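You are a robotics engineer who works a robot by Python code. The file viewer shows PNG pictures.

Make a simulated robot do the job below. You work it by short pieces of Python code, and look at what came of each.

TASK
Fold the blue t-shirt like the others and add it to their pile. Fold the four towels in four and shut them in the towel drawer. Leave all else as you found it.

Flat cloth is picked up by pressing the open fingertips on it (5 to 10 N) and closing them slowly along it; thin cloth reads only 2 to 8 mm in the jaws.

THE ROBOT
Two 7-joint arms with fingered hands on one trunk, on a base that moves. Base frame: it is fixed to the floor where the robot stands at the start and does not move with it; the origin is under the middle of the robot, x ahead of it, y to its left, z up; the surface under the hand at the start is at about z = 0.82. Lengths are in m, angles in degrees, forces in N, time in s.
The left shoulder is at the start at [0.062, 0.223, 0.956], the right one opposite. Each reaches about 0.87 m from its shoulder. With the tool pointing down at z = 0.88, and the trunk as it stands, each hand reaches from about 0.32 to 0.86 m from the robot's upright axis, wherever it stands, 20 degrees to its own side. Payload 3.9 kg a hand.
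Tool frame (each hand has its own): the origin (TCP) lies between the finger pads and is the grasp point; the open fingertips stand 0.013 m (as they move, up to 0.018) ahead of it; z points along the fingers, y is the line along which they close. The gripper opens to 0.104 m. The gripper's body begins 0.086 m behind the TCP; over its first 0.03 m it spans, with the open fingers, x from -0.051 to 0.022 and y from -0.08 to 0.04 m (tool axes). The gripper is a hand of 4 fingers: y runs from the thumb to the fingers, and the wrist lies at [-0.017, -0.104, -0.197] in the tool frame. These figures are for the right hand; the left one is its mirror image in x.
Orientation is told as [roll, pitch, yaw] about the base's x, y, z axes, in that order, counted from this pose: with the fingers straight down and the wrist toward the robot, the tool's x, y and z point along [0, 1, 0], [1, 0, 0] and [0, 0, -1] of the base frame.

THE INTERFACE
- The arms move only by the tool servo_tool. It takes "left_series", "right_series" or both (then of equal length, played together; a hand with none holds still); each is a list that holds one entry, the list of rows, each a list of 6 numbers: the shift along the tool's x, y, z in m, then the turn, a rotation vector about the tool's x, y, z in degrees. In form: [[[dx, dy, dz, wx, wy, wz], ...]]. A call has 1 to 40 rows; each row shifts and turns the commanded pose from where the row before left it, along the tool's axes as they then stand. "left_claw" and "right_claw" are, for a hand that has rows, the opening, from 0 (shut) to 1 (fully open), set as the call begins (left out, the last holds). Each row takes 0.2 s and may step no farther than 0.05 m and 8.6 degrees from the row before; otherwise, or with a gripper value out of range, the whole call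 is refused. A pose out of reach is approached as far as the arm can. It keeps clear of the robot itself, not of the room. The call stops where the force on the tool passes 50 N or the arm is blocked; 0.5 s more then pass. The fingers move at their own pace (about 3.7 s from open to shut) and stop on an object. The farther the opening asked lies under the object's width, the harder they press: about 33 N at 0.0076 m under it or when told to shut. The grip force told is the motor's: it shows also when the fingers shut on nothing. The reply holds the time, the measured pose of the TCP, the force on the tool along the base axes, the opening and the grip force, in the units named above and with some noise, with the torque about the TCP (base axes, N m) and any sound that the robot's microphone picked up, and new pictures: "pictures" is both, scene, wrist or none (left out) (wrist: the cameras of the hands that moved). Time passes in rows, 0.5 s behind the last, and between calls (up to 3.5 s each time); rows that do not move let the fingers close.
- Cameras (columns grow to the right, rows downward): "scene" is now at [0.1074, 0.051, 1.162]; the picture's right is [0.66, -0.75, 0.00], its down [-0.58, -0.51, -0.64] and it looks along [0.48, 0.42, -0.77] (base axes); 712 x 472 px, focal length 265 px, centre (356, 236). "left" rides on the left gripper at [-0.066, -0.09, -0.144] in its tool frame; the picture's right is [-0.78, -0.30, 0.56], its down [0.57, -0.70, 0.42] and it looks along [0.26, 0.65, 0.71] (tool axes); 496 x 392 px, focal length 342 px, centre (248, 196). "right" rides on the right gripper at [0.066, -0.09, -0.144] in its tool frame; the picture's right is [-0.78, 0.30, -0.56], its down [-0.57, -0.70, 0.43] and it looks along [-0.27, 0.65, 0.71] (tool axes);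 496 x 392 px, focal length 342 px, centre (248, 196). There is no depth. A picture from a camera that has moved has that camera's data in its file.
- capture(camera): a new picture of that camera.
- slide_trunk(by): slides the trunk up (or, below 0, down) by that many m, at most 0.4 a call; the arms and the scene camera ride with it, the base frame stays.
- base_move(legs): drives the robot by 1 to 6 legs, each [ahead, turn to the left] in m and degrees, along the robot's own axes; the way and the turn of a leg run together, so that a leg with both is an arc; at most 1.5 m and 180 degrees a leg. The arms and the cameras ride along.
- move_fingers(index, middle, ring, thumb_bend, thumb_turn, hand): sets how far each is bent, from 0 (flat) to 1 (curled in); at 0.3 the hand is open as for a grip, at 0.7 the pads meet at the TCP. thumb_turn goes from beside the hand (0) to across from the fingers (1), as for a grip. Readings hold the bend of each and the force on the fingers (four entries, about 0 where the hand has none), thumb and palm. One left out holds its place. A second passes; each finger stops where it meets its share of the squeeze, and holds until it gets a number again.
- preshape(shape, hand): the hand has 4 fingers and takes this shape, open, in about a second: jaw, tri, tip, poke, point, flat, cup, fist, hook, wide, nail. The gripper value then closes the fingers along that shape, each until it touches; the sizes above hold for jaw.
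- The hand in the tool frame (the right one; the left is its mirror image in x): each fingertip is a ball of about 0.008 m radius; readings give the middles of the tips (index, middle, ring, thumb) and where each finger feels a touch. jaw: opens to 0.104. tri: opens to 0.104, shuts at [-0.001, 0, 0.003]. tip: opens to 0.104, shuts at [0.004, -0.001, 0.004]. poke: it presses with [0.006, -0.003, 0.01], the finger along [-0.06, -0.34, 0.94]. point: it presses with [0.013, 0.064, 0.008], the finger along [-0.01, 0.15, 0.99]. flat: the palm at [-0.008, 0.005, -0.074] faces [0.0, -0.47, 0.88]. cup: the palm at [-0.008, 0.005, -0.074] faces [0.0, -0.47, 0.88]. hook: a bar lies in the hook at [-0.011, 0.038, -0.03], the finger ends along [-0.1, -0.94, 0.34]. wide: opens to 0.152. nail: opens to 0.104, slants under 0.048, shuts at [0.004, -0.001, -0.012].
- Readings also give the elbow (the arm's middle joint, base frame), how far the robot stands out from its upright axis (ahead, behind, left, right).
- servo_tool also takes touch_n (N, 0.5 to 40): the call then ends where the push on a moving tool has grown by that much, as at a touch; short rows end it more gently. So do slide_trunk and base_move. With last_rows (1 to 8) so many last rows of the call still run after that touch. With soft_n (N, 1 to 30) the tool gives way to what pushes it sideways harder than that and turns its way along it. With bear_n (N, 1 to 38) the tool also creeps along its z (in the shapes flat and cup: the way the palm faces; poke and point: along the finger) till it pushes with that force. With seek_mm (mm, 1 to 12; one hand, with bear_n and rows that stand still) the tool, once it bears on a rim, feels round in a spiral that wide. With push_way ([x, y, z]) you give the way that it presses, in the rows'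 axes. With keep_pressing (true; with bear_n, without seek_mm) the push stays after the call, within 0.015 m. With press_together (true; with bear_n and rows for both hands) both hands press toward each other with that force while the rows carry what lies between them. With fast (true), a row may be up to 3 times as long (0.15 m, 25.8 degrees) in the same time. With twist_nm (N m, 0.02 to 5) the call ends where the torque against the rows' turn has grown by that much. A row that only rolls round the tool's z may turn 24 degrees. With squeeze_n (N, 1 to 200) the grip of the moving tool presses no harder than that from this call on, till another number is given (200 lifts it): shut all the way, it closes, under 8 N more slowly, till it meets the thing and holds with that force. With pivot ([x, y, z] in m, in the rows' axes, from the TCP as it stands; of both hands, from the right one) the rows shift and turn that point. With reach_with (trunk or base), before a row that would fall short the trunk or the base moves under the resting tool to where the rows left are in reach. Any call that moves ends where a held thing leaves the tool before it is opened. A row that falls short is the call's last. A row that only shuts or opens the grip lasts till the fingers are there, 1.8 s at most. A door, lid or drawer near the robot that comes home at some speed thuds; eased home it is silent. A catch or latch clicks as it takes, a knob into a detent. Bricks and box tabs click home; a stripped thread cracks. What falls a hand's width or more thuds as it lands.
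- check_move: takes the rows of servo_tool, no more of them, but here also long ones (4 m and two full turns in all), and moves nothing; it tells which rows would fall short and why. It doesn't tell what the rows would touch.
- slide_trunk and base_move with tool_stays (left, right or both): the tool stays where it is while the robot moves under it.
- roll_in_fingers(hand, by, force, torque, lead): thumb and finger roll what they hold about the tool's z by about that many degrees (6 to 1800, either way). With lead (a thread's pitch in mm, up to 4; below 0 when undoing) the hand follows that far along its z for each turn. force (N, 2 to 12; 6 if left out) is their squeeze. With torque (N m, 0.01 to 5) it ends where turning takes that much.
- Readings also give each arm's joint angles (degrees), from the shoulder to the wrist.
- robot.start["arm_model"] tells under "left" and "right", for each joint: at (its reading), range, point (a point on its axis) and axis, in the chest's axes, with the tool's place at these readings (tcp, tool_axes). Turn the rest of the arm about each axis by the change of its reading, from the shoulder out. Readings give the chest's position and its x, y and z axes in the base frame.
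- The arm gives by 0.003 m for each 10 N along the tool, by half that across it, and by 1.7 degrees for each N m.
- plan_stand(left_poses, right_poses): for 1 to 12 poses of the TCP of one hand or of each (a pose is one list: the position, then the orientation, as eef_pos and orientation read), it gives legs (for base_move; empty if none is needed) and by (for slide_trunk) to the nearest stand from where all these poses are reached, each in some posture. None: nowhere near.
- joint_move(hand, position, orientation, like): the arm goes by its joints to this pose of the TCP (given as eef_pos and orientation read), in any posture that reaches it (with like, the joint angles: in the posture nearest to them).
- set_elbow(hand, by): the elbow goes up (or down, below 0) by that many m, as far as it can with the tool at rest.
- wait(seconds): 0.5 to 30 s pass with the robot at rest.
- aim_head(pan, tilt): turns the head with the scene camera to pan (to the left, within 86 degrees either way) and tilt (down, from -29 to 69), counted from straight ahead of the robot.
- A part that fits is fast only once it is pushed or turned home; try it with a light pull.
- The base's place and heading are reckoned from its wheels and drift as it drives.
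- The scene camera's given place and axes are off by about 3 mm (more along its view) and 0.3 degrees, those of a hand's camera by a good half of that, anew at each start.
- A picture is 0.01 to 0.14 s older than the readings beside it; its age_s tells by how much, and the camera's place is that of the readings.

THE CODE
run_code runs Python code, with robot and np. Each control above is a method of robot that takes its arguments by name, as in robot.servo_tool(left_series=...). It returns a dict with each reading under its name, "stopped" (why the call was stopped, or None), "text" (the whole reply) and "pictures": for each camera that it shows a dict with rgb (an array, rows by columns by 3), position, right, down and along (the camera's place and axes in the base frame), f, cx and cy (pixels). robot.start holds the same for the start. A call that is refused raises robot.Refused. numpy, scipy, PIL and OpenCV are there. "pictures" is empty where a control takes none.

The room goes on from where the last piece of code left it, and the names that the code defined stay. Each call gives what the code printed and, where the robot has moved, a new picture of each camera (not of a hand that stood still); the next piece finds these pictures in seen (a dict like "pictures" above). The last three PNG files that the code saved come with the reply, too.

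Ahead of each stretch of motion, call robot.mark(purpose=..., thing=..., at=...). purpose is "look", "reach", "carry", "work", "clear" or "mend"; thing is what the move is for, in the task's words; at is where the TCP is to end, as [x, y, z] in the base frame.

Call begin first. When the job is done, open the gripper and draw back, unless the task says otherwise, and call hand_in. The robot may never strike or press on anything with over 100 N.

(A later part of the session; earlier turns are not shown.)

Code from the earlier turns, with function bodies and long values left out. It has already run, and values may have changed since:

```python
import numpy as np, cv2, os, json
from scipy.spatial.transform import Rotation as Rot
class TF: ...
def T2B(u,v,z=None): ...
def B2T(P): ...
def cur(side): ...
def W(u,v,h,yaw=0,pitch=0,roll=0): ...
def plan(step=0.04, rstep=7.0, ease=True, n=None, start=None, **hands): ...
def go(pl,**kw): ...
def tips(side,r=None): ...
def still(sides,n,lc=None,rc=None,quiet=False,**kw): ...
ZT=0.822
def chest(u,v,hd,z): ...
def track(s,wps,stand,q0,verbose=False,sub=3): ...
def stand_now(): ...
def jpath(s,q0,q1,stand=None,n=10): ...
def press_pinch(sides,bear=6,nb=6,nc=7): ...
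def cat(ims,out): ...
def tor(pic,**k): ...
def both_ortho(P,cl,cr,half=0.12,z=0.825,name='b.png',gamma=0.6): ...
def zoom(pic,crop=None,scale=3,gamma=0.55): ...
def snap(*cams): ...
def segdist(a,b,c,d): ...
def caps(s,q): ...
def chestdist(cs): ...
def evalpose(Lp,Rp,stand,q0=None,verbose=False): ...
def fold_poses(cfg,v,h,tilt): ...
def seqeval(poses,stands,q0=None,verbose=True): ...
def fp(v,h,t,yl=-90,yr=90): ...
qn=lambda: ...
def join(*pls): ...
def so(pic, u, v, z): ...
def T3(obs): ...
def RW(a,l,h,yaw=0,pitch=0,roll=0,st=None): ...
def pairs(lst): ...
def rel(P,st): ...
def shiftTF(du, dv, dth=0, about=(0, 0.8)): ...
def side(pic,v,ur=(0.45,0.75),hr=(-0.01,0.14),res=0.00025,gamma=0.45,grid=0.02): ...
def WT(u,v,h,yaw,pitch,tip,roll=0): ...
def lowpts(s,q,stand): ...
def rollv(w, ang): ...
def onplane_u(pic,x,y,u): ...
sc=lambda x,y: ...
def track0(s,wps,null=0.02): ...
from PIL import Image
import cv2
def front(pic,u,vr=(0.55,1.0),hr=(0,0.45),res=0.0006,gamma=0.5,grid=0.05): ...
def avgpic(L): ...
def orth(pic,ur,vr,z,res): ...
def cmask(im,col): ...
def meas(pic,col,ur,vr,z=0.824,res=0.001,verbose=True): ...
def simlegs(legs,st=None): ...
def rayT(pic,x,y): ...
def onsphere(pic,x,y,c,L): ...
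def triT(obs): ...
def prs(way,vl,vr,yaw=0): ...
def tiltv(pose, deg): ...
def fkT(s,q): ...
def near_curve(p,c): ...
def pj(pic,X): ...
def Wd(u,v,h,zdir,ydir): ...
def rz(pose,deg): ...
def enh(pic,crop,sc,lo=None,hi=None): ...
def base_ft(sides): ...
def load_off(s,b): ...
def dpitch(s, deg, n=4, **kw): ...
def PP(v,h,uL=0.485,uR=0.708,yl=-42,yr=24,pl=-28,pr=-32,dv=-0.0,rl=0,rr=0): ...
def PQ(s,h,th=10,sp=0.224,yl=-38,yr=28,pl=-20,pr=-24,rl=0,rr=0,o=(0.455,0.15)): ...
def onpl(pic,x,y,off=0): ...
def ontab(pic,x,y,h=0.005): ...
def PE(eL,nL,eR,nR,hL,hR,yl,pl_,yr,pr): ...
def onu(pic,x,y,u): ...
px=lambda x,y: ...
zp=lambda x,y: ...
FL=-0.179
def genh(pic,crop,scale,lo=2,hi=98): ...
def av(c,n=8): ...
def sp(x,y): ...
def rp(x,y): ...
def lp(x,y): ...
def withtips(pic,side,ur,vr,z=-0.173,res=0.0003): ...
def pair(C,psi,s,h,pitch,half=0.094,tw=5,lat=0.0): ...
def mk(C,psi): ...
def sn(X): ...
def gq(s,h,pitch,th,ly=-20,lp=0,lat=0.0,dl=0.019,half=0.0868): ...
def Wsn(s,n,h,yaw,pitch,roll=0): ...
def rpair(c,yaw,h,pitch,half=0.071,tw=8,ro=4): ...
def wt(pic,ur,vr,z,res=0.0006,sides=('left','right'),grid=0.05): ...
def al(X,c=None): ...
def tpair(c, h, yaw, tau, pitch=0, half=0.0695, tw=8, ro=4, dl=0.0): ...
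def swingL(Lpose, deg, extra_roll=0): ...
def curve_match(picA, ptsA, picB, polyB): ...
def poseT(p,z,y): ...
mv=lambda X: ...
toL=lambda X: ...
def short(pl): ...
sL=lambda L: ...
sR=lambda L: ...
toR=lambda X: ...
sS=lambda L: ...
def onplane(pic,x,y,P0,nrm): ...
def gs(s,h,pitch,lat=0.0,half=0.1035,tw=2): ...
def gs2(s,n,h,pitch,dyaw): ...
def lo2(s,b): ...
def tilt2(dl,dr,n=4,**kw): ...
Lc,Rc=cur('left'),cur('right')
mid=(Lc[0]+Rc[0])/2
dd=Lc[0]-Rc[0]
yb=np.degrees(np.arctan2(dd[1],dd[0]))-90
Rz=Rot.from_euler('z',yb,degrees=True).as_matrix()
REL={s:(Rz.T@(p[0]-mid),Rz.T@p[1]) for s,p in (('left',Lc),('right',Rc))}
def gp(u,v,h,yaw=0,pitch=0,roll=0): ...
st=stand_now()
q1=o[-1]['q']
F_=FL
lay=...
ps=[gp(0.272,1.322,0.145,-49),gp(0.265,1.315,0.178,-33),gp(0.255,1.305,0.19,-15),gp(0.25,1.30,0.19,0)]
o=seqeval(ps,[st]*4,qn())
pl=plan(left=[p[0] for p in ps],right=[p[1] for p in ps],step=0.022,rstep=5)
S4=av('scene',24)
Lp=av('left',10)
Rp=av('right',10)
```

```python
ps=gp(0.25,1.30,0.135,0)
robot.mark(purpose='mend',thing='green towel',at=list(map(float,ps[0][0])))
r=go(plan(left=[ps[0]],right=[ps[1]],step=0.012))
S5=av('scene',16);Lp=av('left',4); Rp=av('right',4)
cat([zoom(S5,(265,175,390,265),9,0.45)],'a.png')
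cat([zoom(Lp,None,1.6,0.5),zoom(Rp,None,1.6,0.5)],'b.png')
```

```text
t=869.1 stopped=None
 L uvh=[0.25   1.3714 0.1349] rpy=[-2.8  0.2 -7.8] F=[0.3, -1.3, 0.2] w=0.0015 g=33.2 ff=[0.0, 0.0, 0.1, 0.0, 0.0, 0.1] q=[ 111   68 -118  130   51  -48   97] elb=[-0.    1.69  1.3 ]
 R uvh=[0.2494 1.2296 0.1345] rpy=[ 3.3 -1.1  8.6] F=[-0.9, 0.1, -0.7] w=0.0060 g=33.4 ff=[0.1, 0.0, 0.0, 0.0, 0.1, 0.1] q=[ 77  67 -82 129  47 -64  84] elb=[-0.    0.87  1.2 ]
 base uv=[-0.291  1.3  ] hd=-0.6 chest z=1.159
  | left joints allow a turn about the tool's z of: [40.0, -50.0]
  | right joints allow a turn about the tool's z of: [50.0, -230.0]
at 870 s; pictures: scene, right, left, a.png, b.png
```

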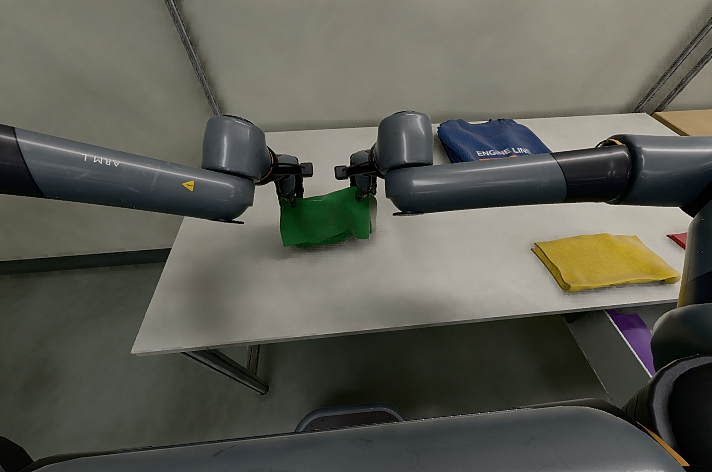

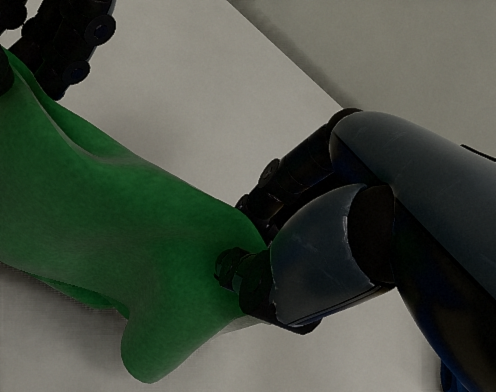

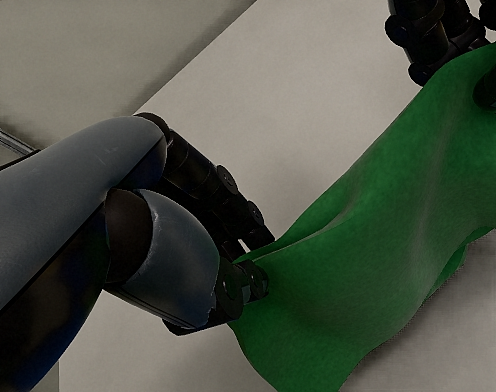

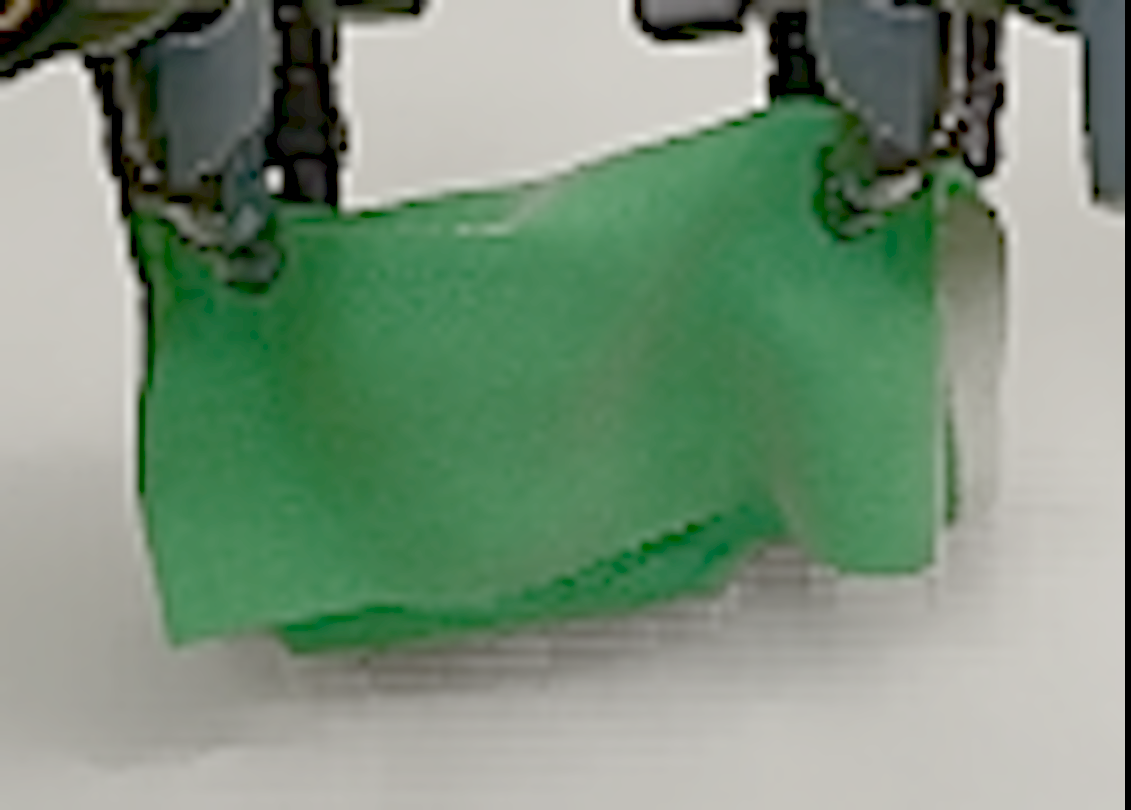

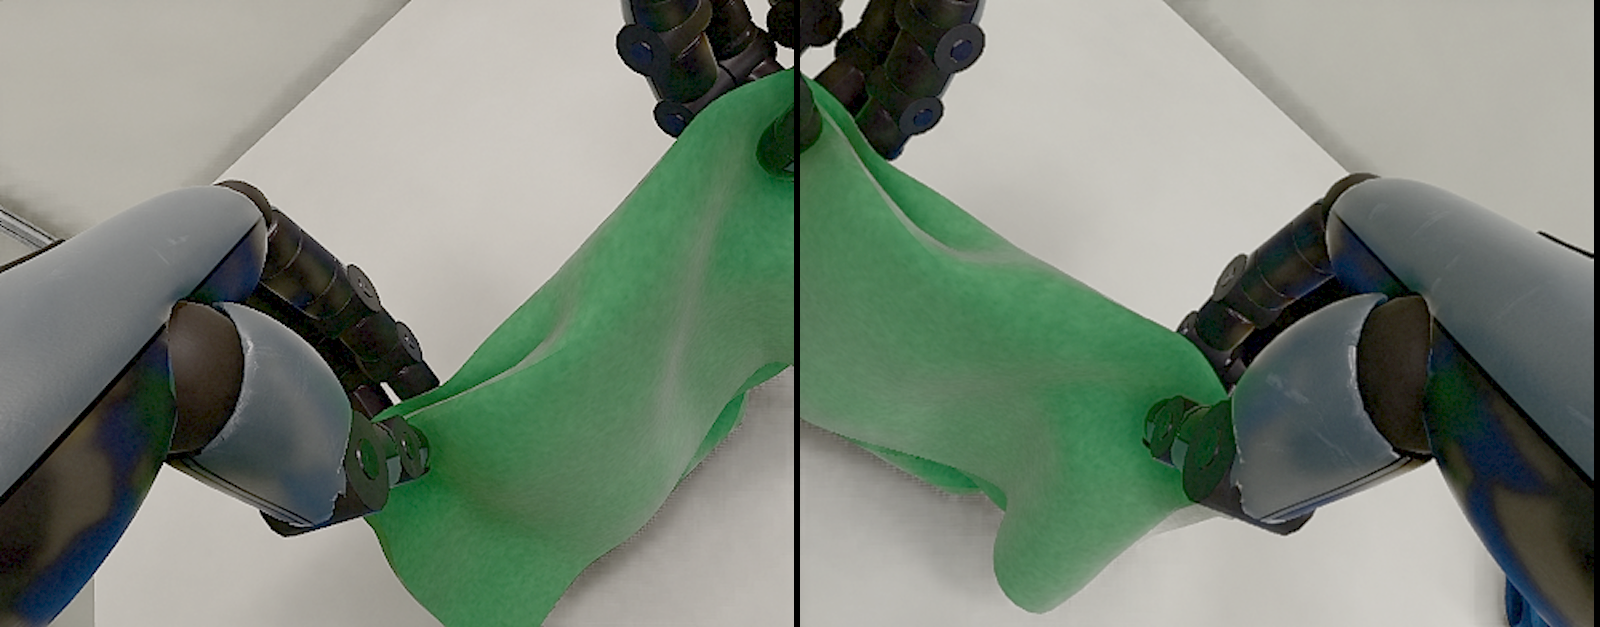

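```python
ps=gp(0.25,1.30,0.12,0)
r=go(plan(left=[ps[0]],right=[ps[1]],step=0.008),quiet=True)
S5=av('scene',8)
r=still(['left'],5,lc=0.4)
S6=av('scene',16);Lp=av('left',4); Rp=av('right',4)
cat([zoom(S5,(265,175,390,265),6,0.45),zoom(S6,(265,175,390,265),6,0.45)],'a.png')
cat([zoom(Lp,None,1.6,0.5),zoom(Rp,None,1.6,0.5)],'b.png')
```

```text
t=873.0 stopped=None
 L uvh=[0.2501 1.3705 0.1208] rpy=[-2.8 -0.4 -8.4] F=[-0.2, -0.2, 0.5] w=0.0426 g=0.1 ff=[0.1, 0.1, 0.0, 0.0, 0.0, 0.1] q=[ 108   67 -118  130   47  -47   99] elb=[0.   1.69 1.29]
 R uvh=[0.2503 1.2288 0.1201] rpy=[ 3.4 -0.5  7.9] F=[-1.1, -0.7, -0.7] w=0.0060 g=33.5 ff=[0.0, 0.1, 0.0, 0.1, 0.0, 0.0] q=[ 76  66 -83 128  46 -64  84] elb=[-0.    0.87  1.19]
 base uv=[-0.291  1.3  ] hd=-0.6 chest z=1.159
  | left joints allow a turn about the tool's z of: [40.0, -50.0]
at 873 s; pictures: scene, right, left, a.png, b.png
```

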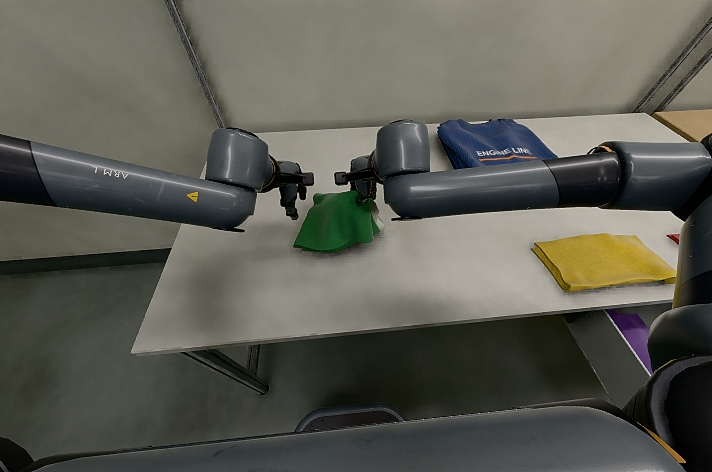

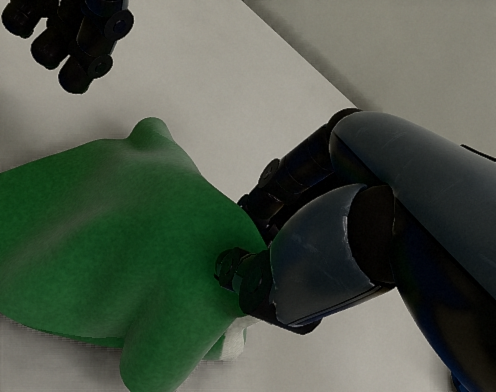

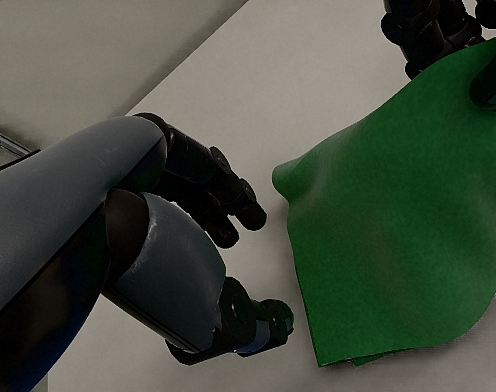

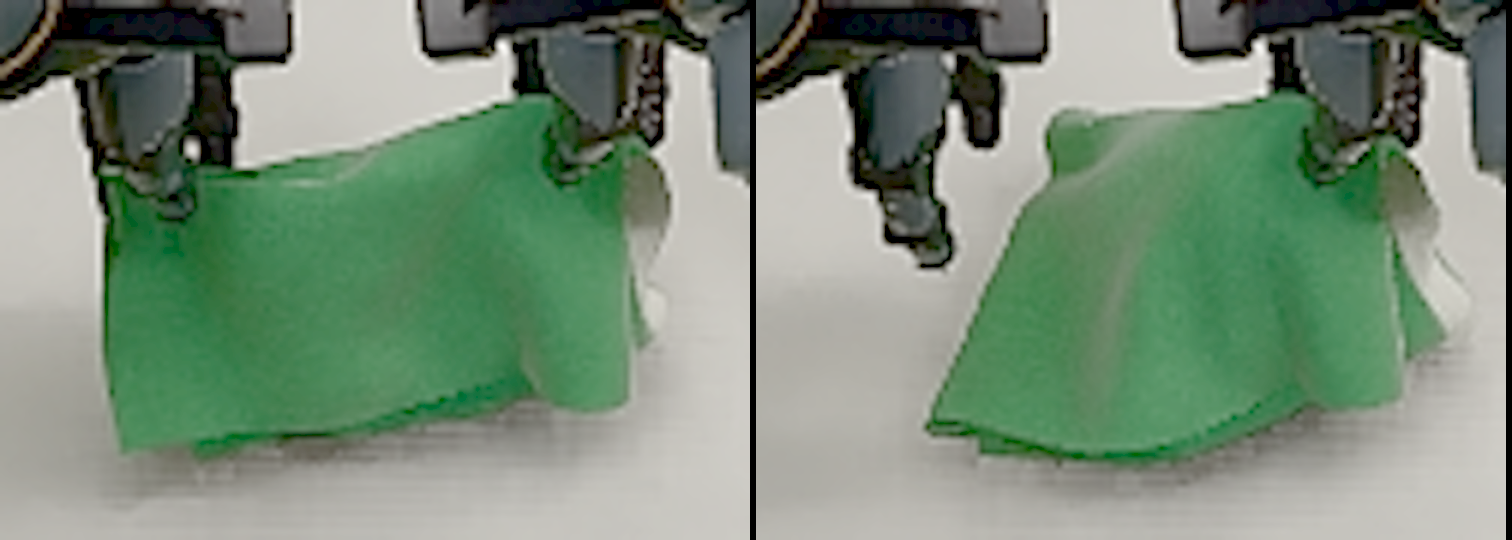

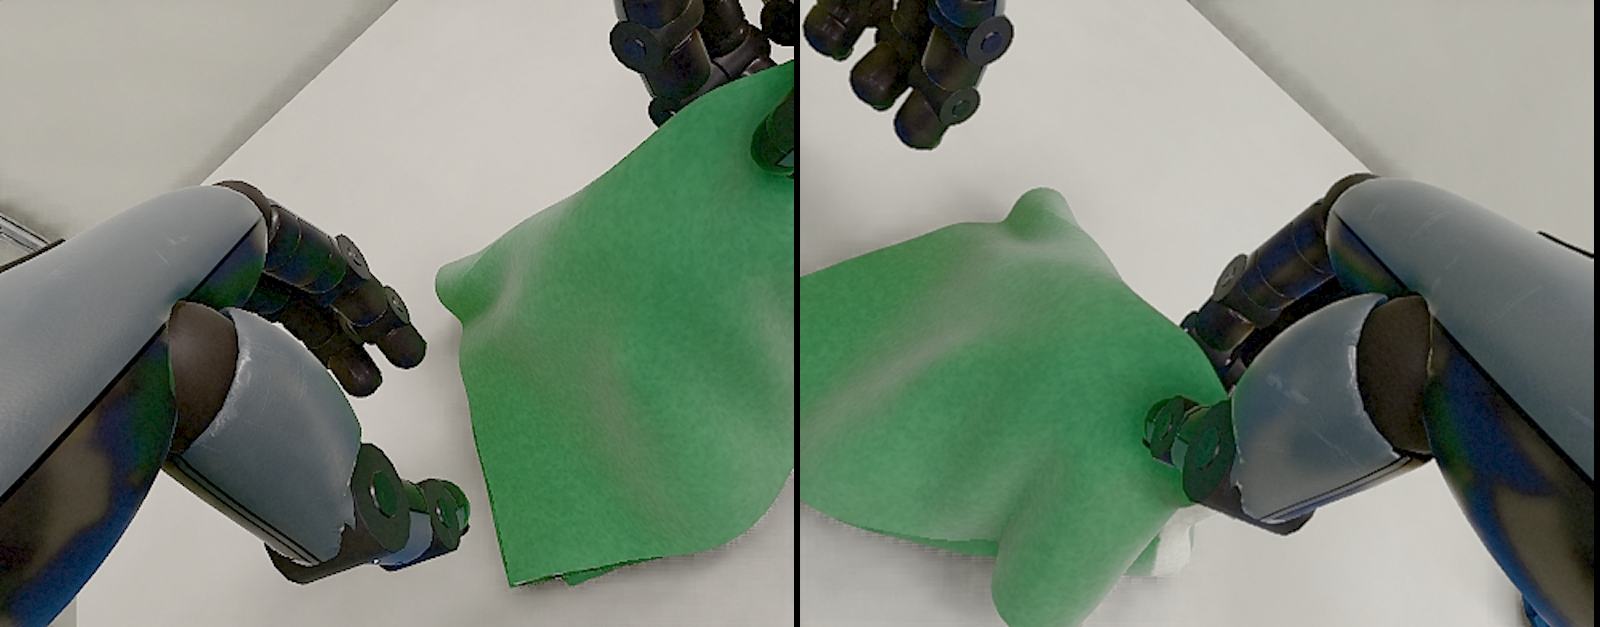

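```python
S6=av('scene',24);Lp=av('left',12); Rp=av('right',12)
cat([zoom(S6,(285,180,395,262),10,0.45)],'a.png')
cat([zoom(Lp,(255,140,496,392),4,0.45)],'b.png')
cat([zoom(Rp,(0,100,270,392),3.5,0.45)],'c.png')
```

```text
at 873 s; pictures: a.png, b.png, c.png
```

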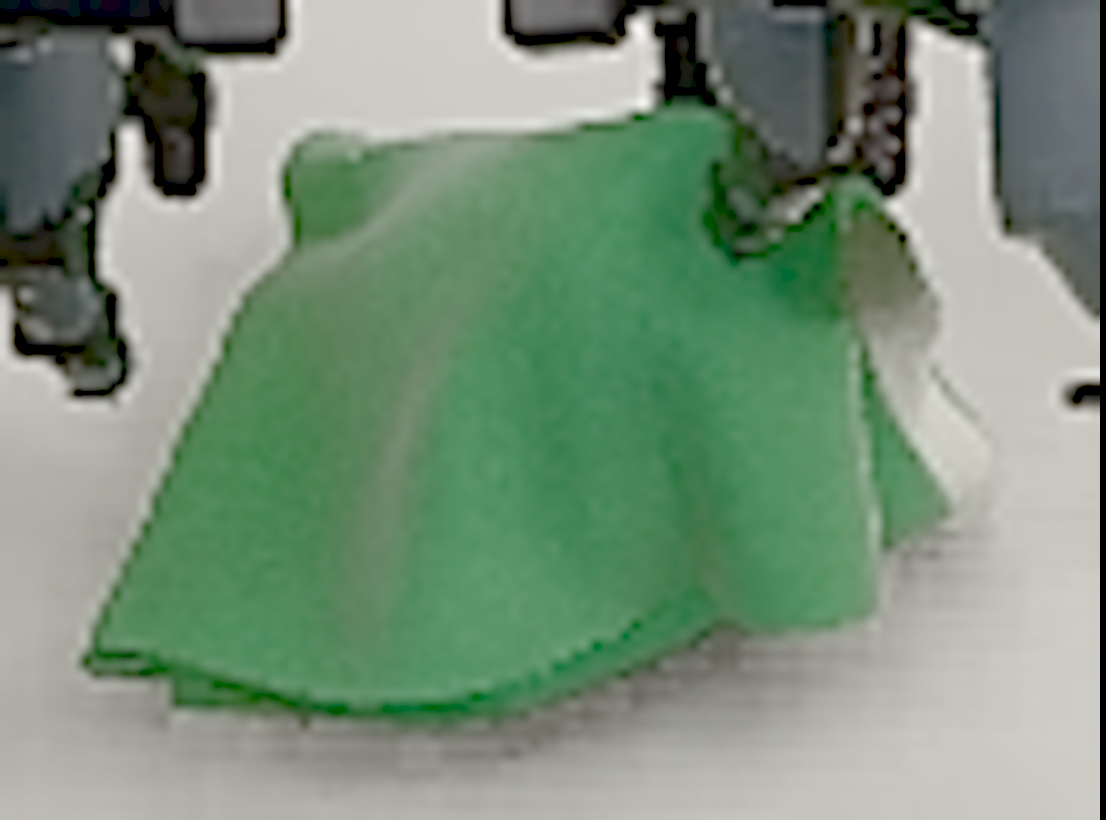

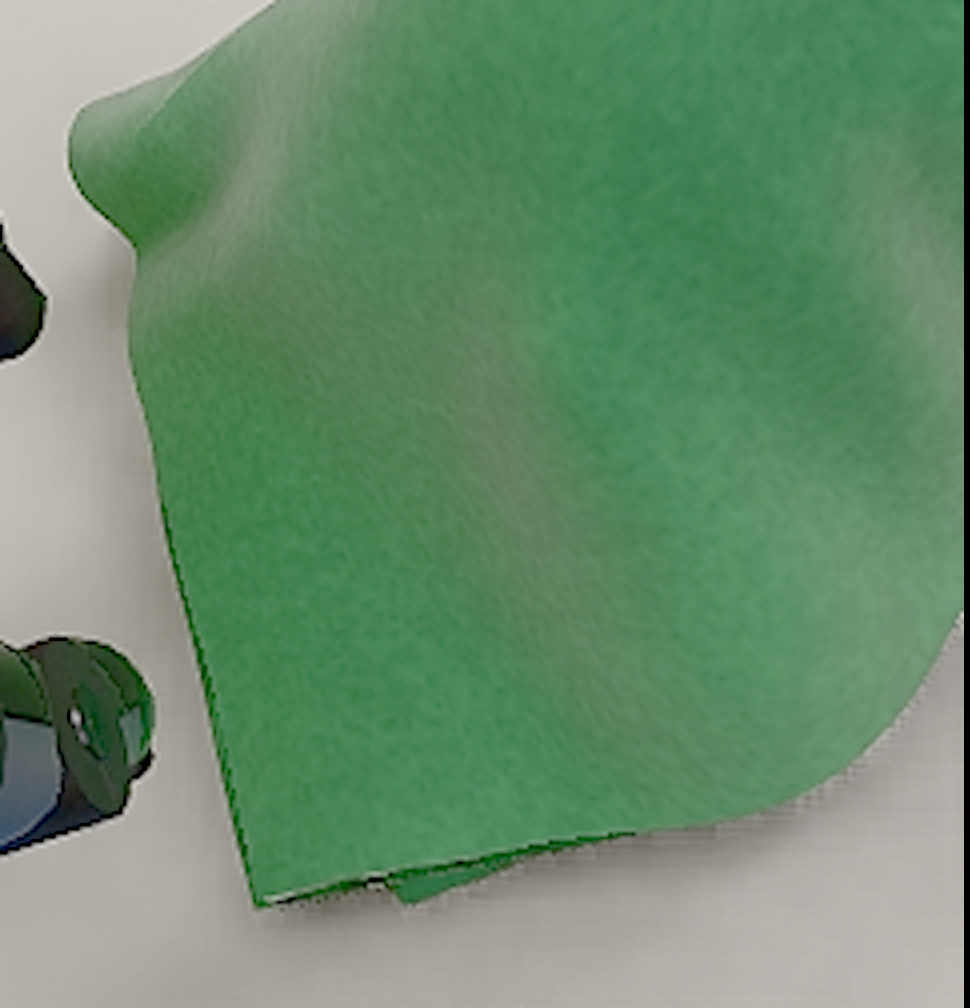

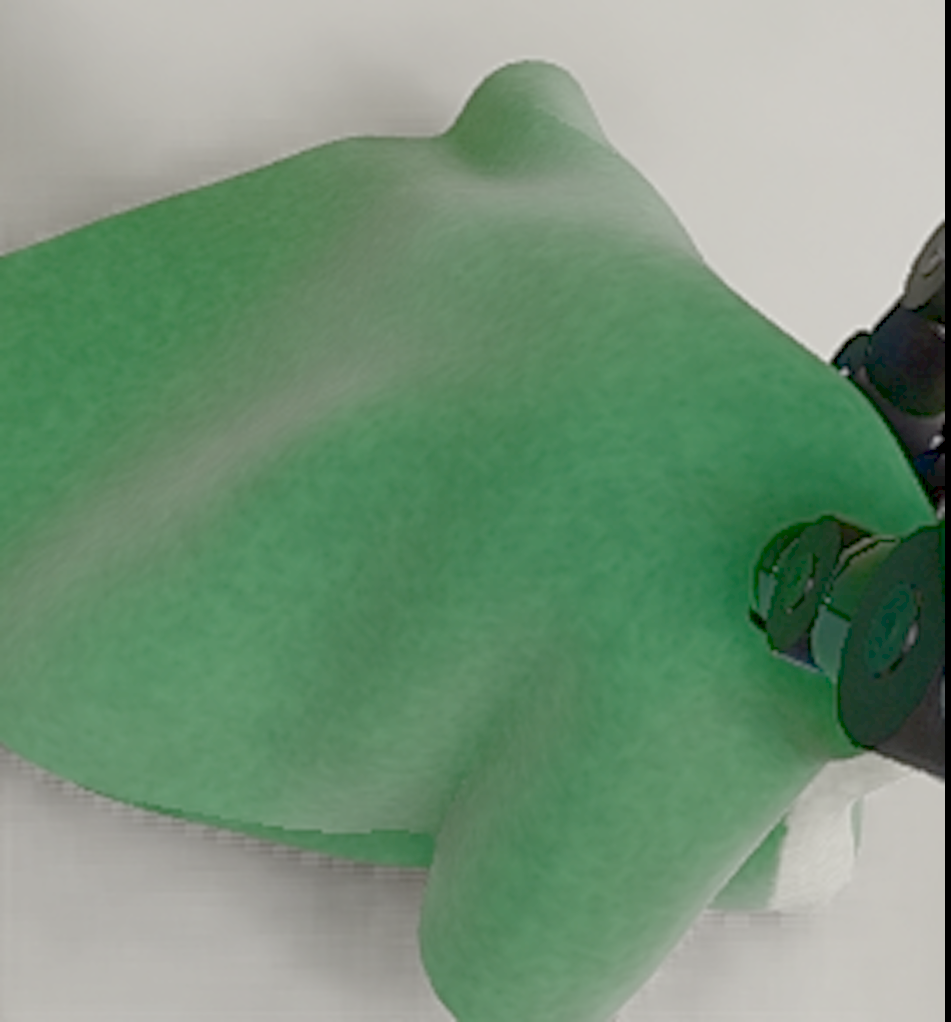

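```python
def sz(x,y): return (S6,285+x/10-0.5,180+y/10-0.5)
def lz(x,y): return (Lp,255+x/4-0.5,140+y/4-0.5)
def rz(x,y): return (Rp,x/3.5-0.5,100+y/3.5-0.5)
print('outer corner',triT([sz(85,668),lz(258,905)]))
print('second corner',triT([sz(175,705),lz(412,902)]))
print('crest end',triT([sz(305,142),lz(75,135),rz(530,62)]),triT([lz(75,135),rz(530,62)]))
print('valley',triT([sz(297,248),lz(137,247),rz(442,135)]),triT([lz(137,247),rz(442,135)]))
print('shoulder',triT([sz(245,300),lz(131,345),rz(340,140)]),triT([lz(131,345),rz(340,140)]))
for s in ('left','right'):
    for t in tips(s): print(s,(t-[0,0,ZT]).round(3),pj(S6,t-[0,0,ZT]).round(1))
```

```text
outer corner (array([0.2224, 1.4012, 0.0164]), [0.0055, 0.0055])
second corner (array([0.207 , 1.3777, 0.0207]), [0.006, 0.006])
crest end (array([0.339 , 1.338 , 0.0711]), [0.0095, 0.0041, 0.0059]) (array([0.3369, 1.3338, 0.0697]), [0.0018, 0.0018])
valley (array([0.322 , 1.3428, 0.052 ]), [0.0086, 0.0037, 0.0054]) (array([0.3221, 1.3392, 0.0488]), [0.0016, 0.0016])
shoulder (array([0.3068, 1.356 , 0.0489]), [0.0092, 0.0039, 0.0058]) (array([0.3057, 1.3521, 0.0467]), [0.0019, 0.0019])
left [0.277 1.358 0.117] [307.6 200.1]
left [0.281 1.377 0.117] [299.  199.5]
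left [0.283 1.398 0.119] [289.8 198.5]
left [0.221 1.374 0.117] [299.4 218.9]
right [0.264 1.239 0.115] [360.1 201. ]
right [0.264 1.22  0.114] [368.3 200.7]
right [0.259 1.2   0.119] [377.6 200.3]
right [0.246 1.233 0.12 ] [363.8 205. ]
at 873 s; pictures: none, as the robot has not moved
```

```python
Lp=av('left',24); Rp=av('right',24)
def sweep(A,B,ur,vr,hs,res=0.001,win=15):
    def g(p):
        im=np.asarray(p['rgb']).astype(np.float32)[...,1];im=np.log(im+5)
        return cv2.GaussianBlur(im,(0,0),0.8)-cv2.GaussianBlur(im,(0,0),4)
    ga,gb=g(A),g(B)
    us=np.arange(ur[1],ur[0],-res);vs=np.arange(vr[1],vr[0],-res);V,U=np.meshgrid(vs,us)
    o=np.array(T2B(0,0,0));eu=np.array(T2B(1,0,0))-o;ev=np.array(T2B(0,1,0))-o
    out=[]
    for h in hs:
        P=o+U[...,None]*eu+V[...,None]*ev;P[...,2]=ZT+h;ims=[]
        for pic,gi in ((A,ga),(B,gb)):
            d=P-np.array(pic['position']);z=d@np.array(pic['along'])
            x=d@np.array(pic['right'])/z*pic['f']+pic['cx']-0.5;y=d@np.array(pic['down'])/z*pic['f']+pic['cy']-0.5
            ims.append(cv2.remap(gi,x.astype(np.float32),y.astype(np.float32),cv2.INTER_LINEAR))
        f=lambda a:cv2.blur(a,(win,win))
        a,b_=ims;out.append((f(a*b_)-f(a)*f(b_))/np.sqrt((f(a*a)-f(a)**2+1e-7)*(f(b_*b_)-f(b_)**2+1e-7)))
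    out=np.array(out);return U,V,hs[out.argmax(0)],out.max(0)
# table check first: offset between the two cameras
best=None
for dx in (-4,-2,0,2,4):
  for dy in (-4,-2,0,2,4):
    R2=dict(Rp);R2['cx']=Rp['cx']+dx;R2['cy']=Rp['cy']+dy
    U,V,H,C=sweep(Lp,R2,(0.22,0.33),(1.25,1.38),np.arange(0,0.16,0.004),res=0.0012,win=13)
    if best is None or C.mean()>best[0]: best=(C.mean(),dx,dy)
print(best)
R2=dict(Rp);R2['cx']=Rp['cx']+best[1];R2['cy']=Rp['cy']+best[2]
U,V,H,C=sweep(Lp,R2,(0.18,0.38),(1.2,1.43),np.arange(0,0.16,0.002),res=0.0008,win=15)
im=cv2.applyColorMap((H/0.16*255).astype(np.uint8),cv2.COLORMAP_JET)[...,::-1].copy();im[C<0.6]=0
im=cv2.resize(im,None,fx=3,fy=3,interpolation=cv2.INTER_NEAREST);Image.fromarray(im).save('a.png')
print('v   ',np.round(V[0,::12],3)[4:20])
for i in range(25,220,12): print('%.3f'%U[i,0],' '.join('%3d'%(1000*H[i,j]) if C[i,j]>0.6 else '  .' for j in range(48,240,12)))
```

```text
(np.float32(0.60595477), -4, 0)
v    [1.392 1.382 1.372 1.363 1.353 1.344 1.334 1.324 1.315 1.305 1.296 1.286
 1.276 1.267 1.257 1.248]
0.360  84  84   .   .   .  46  46  60  52  50  50  48  46  42  38  38
0.350  44  44   .   .   .  44  46  70  68  60  60  58  56  52  48  48
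0.341   .  42  34   .   .  38  36  78  78  72  70  68  66  62  60  60
0.331  30   .   8   .   .  34  34  62  88  84  80  78  76  72  70  50
0.322  38   .  12  26  26   .   .  48  98  94  90  90  86  82  82   .
0.312  48   .  16  24  26   .   .  58  62  84 102 100  96  92  92   .
0.302  66   4  16  22  28   .   .  68  74  92 112 110 108 104 102   .
0.293  76   6   8   .  28  34 158  70  84  84 122 120 118 114 114   .
0.283   .  94   4   .  28  32 144   .  86   . 134 132 128 124 124   .
0.274   . 104 100 102 116 112   .   .   .   .   . 142 138 136 152   .
0.264   .   . 114 112 114 118   .   .   .   .   .   .   . 146   . 128
0.254   .   . 130  14  16  22  26   .   .   .   .   . 140 140   .   .
0.245   .   .   .  14  14  18  24   .   .   .   .   .   .   .   . 132
0.235   .   .   . 154 150  16  22   .   .   .   .   .   .   .   .   .
0.226   .   .   .   .   .  16  20   .   .   .   .   .   .   .   .   .
0.216   .   .   .   .   .   .  20   .   .   .   .   .   .   .   .   .
0.206   .   .   .   .   .   .   .   .   .   .   .   .   .   .   .   .
at 873 s; pictures: a.png
```

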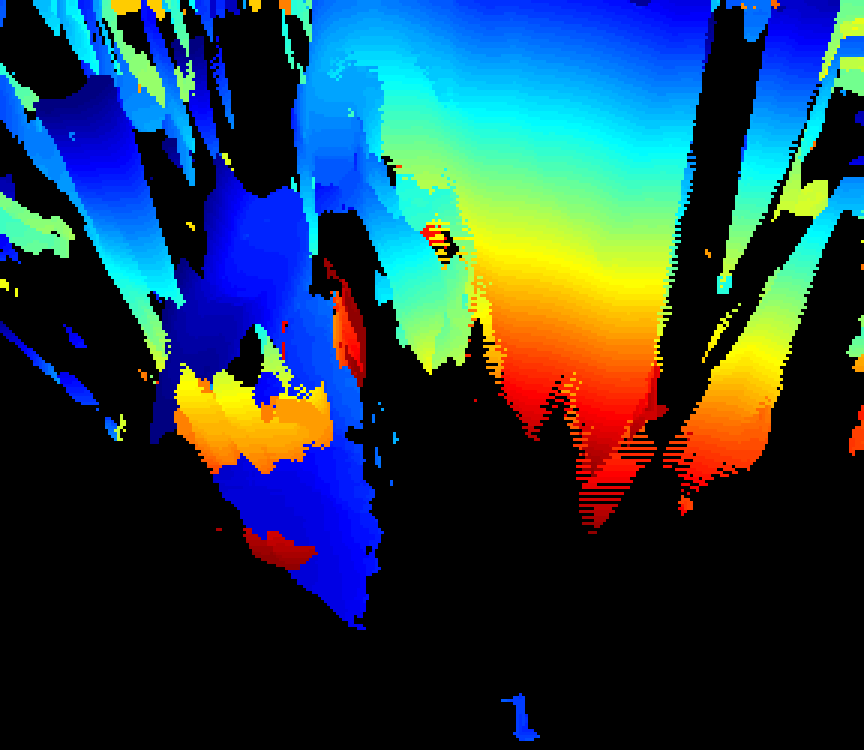

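```python
S6c=dict(S6);S6c['cx']=S6['cx']-4.3;S6c['cy']=S6['cy']-2.0
def gm(p):
    im=np.asarray(p['rgb']).astype(float);return (im[...,1]>1.25*im[...,0]+4)&(im[...,1]>1.15*im[...,2])
cat([zoom(Lp,(255,20,496,260),3.5,0.45),zoom(Rp,(100,100,280,280),4.5,0.45)],'a.png')
ptsS=[(285+x/10-0.5,180+y/10-0.5) for x,y in [(300,145),(330,130),(375,146),(450,133),(520,132),(600,120),(680,98)]]
polyL=[(272.5,177),(275,166),(300,157),(324,140),(355,122),(385,98),(410,80),(440,60),(470,47),(495,38)]
print(np.array([triT([(S6c,*p),(Lp,*q)])[0] for p,q in [(ptsS[0],(273.3,173))]]))
print(curve_match(S6c,ptsS,Lp,polyL))
for nm,(a,b_) in dict(oc=((85,668),(258,905)),ic=((175,705),(412,902)),val=((297,248),(137,247))).items():
    print(nm,triT([(S6c,*sz(*a)[1:]),lz(*b_)]))
```

```text
[[0.3301 1.3348 0.0785]]
[[0.3255 1.3357 0.0818]
 [0.35   1.3297 0.0634]
 [0.3669 1.3195 0.0407]
 [0.2878 1.2977 0.1176]
 [0.2659 1.2819 0.1369]
 [0.2472 1.2653 0.1564]
 [0.2497 1.2487 0.155 ]]
oc (array([0.2236, 1.3979, 0.0076]), [0.0, 0.0])
ic (array([0.2094, 1.3746, 0.0087]), [0.0008, 0.0008])
val (array([0.3302, 1.3404, 0.041 ]), [0.0006, 0.0006])
at 873 s; pictures: a.png
```

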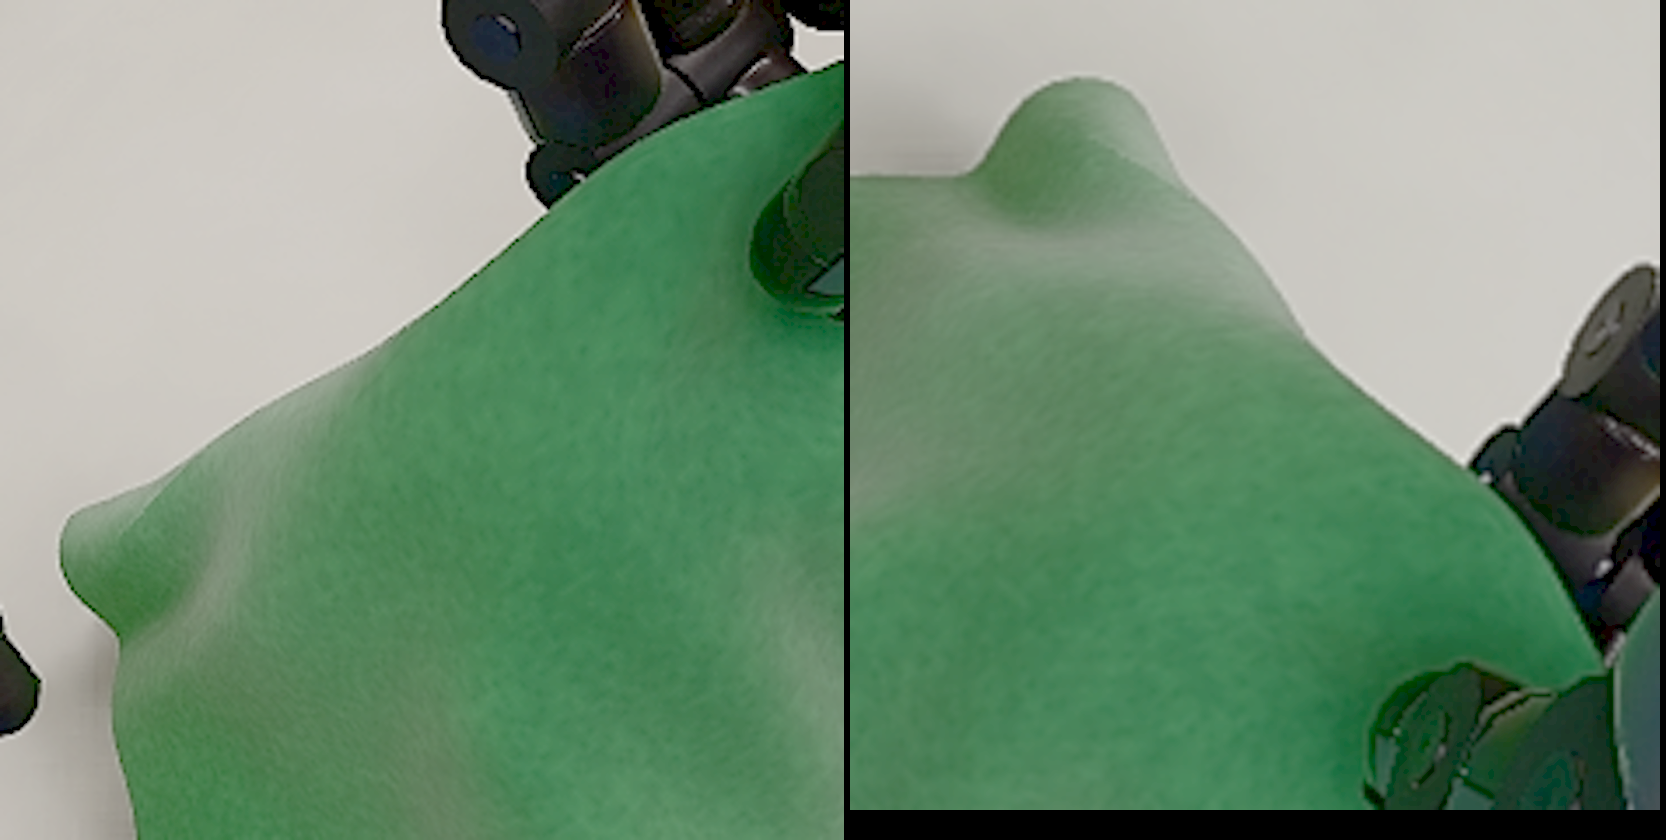

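```python
Rw=[W(0.295,1.20,0.118,8,12,3),W(0.345,1.185,0.108,8,25,3)]
Lw=[W(0.30,1.378,0.14,-12,12,-8),W(0.355,1.375,0.135,-15,25,-14)]
o=seqeval(list(zip(Lw,Rw)),[stand_now()]*2,qn())
pl=plan(left=Lw,right=Rw,step=0.016,rstep=4)
print(len(pl['left']),short(pl))
robot.mark(purpose='mend',thing='green towel',at=list(map(float,Rw[-1][0])))
r=go(pl,lc=0.6)
S6=av('scene',16);Lp=av('left',6); Rp=av('right',6)
cat([zoom(S6,(275,160,405,262),8,0.45)],'a.png')
cat([zoom(Lp,None,1.6,0.5),zoom(Rp,None,1.6,0.5)],'b.png')
```

```text
(np.float64(-0.2920611215323883), np.float64(1.2979568565112465), np.float64(-0.5527571029142377), np.float64(1.1592)) err 0.000 mg 32 chest 0.098 arms 0.059 {'left': [86, 64, -85, 111, 78, -58, 62], 'right': [80, 62, -81, 112, 69, -64, 66]}
(np.float64(-0.2920611215323883), np.float64(1.2979568565112465), np.float64(-0.5527571029142377), np.float64(1.1592)) err 0.000 mg 43 chest 0.086 arms 0.077 {'left': [85, 48, -78, 80, 98, -69, 40], 'right': [83, 49, -80, 85, 87, -72, 47]}
10 ok
t=875.6 stopped=None
 L uvh=[0.3551 1.3748 0.1345] rpy=[-14.2  25.2 -15.1] F=[-0.1, -0.3, 0.8] w=0.0621 g=0.0 ff=[0.0, 0.1, 0.0, 0.1, 0.1, 0.0] q=[ 101   47 -103   78  118  -57   36] elb=[0.06 1.61 1.26]
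 R uvh=[0.3442 1.1852 0.1086] rpy=[ 2.9 25.   8. ] F=[-1.1, -0.6, -0.9] w=0.0036 g=33.3 ff=[0.1, 0.1, 0.0, 0.0, 0.0, 0.0] q=[ 84  49 -81  85  88 -71  47] elb=[0.05 0.95 1.19]
 base uv=[-0.291  1.3  ] hd=-0.6 chest z=1.159
  | left joints allow a turn about the tool's z of: [60.0, -80.0]
  | right joints allow a turn about the tool's z of: [90.0, -70.0]
at 876 s; pictures: scene, right, left, a.png, b.png
```

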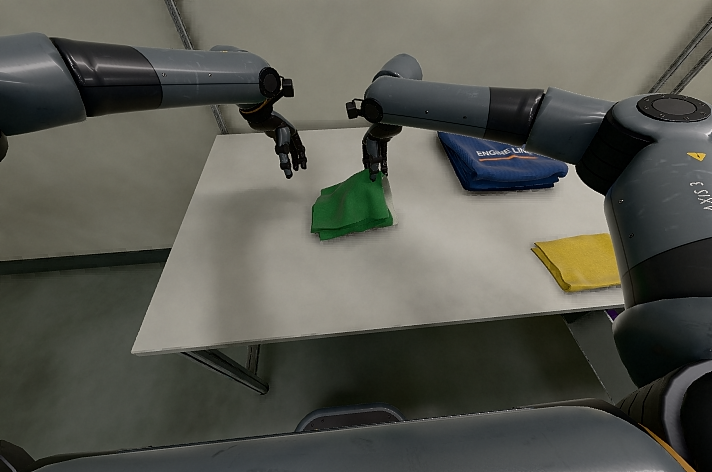

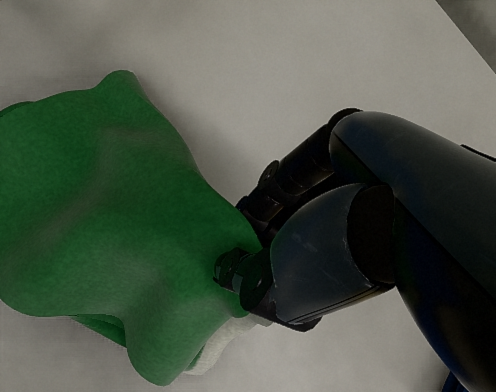

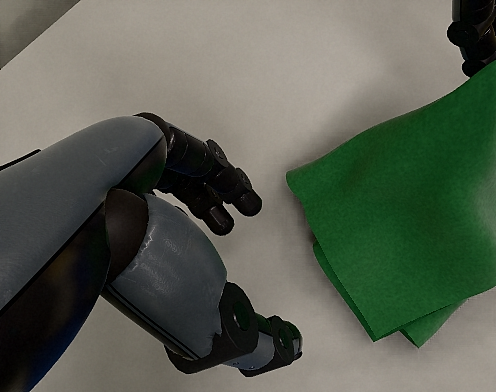

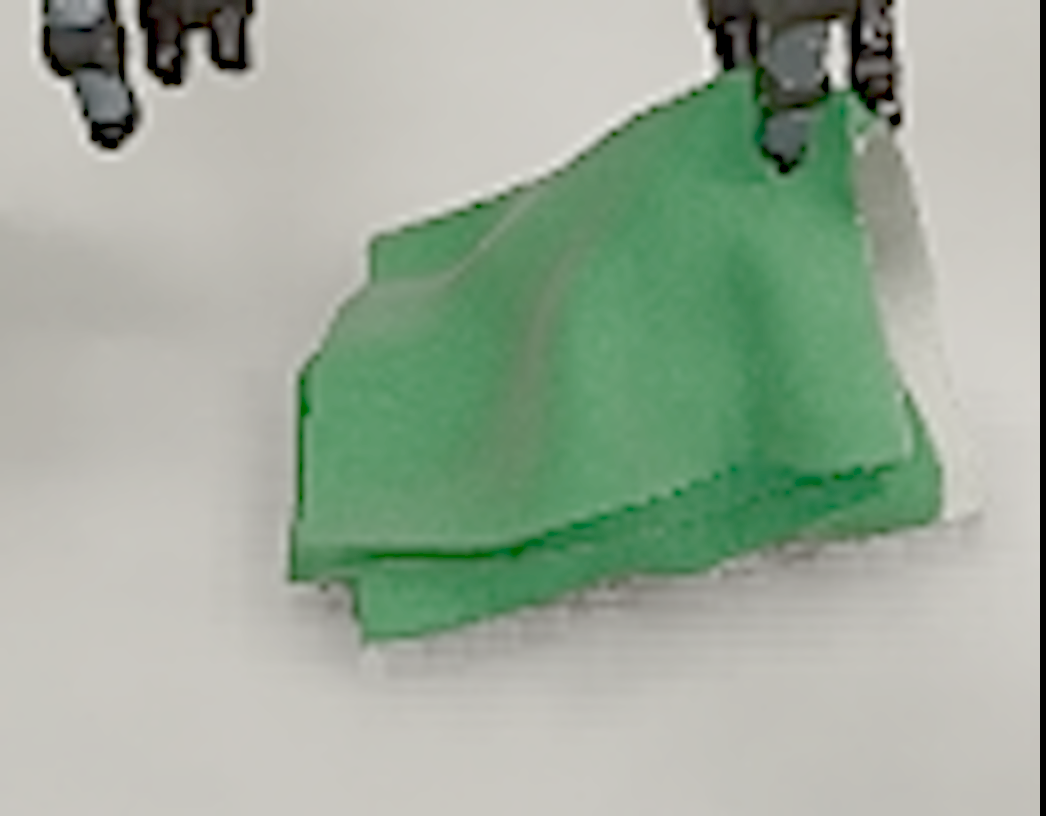

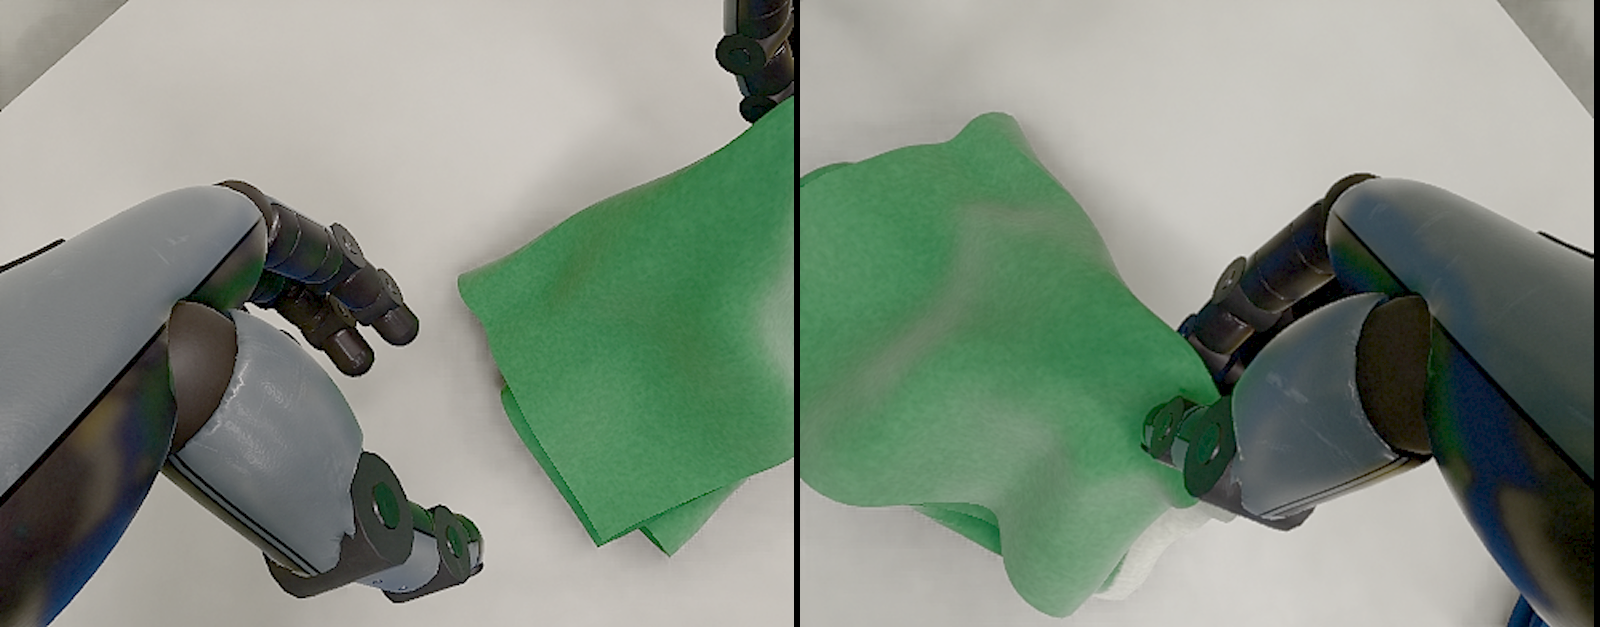

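```python
S6=av('scene',24);Lp=av('left',16); Rp=av('right',16)
S6c=dict(S6);S6c['cx']=S6['cx']-4.3;S6c['cy']=S6['cy']-2.0
cat([zoom(S6,(300,165,400,250),10,0.45)],'a.png')
cat([zoom(Lp,(270,110,496,365),4,0.45)],'b.png')
cat([zoom(Rp,(0,50,270,392),3,0.45)],'c.png')
```

```text
at 876 s; pictures: a.png, b.png, c.png
```

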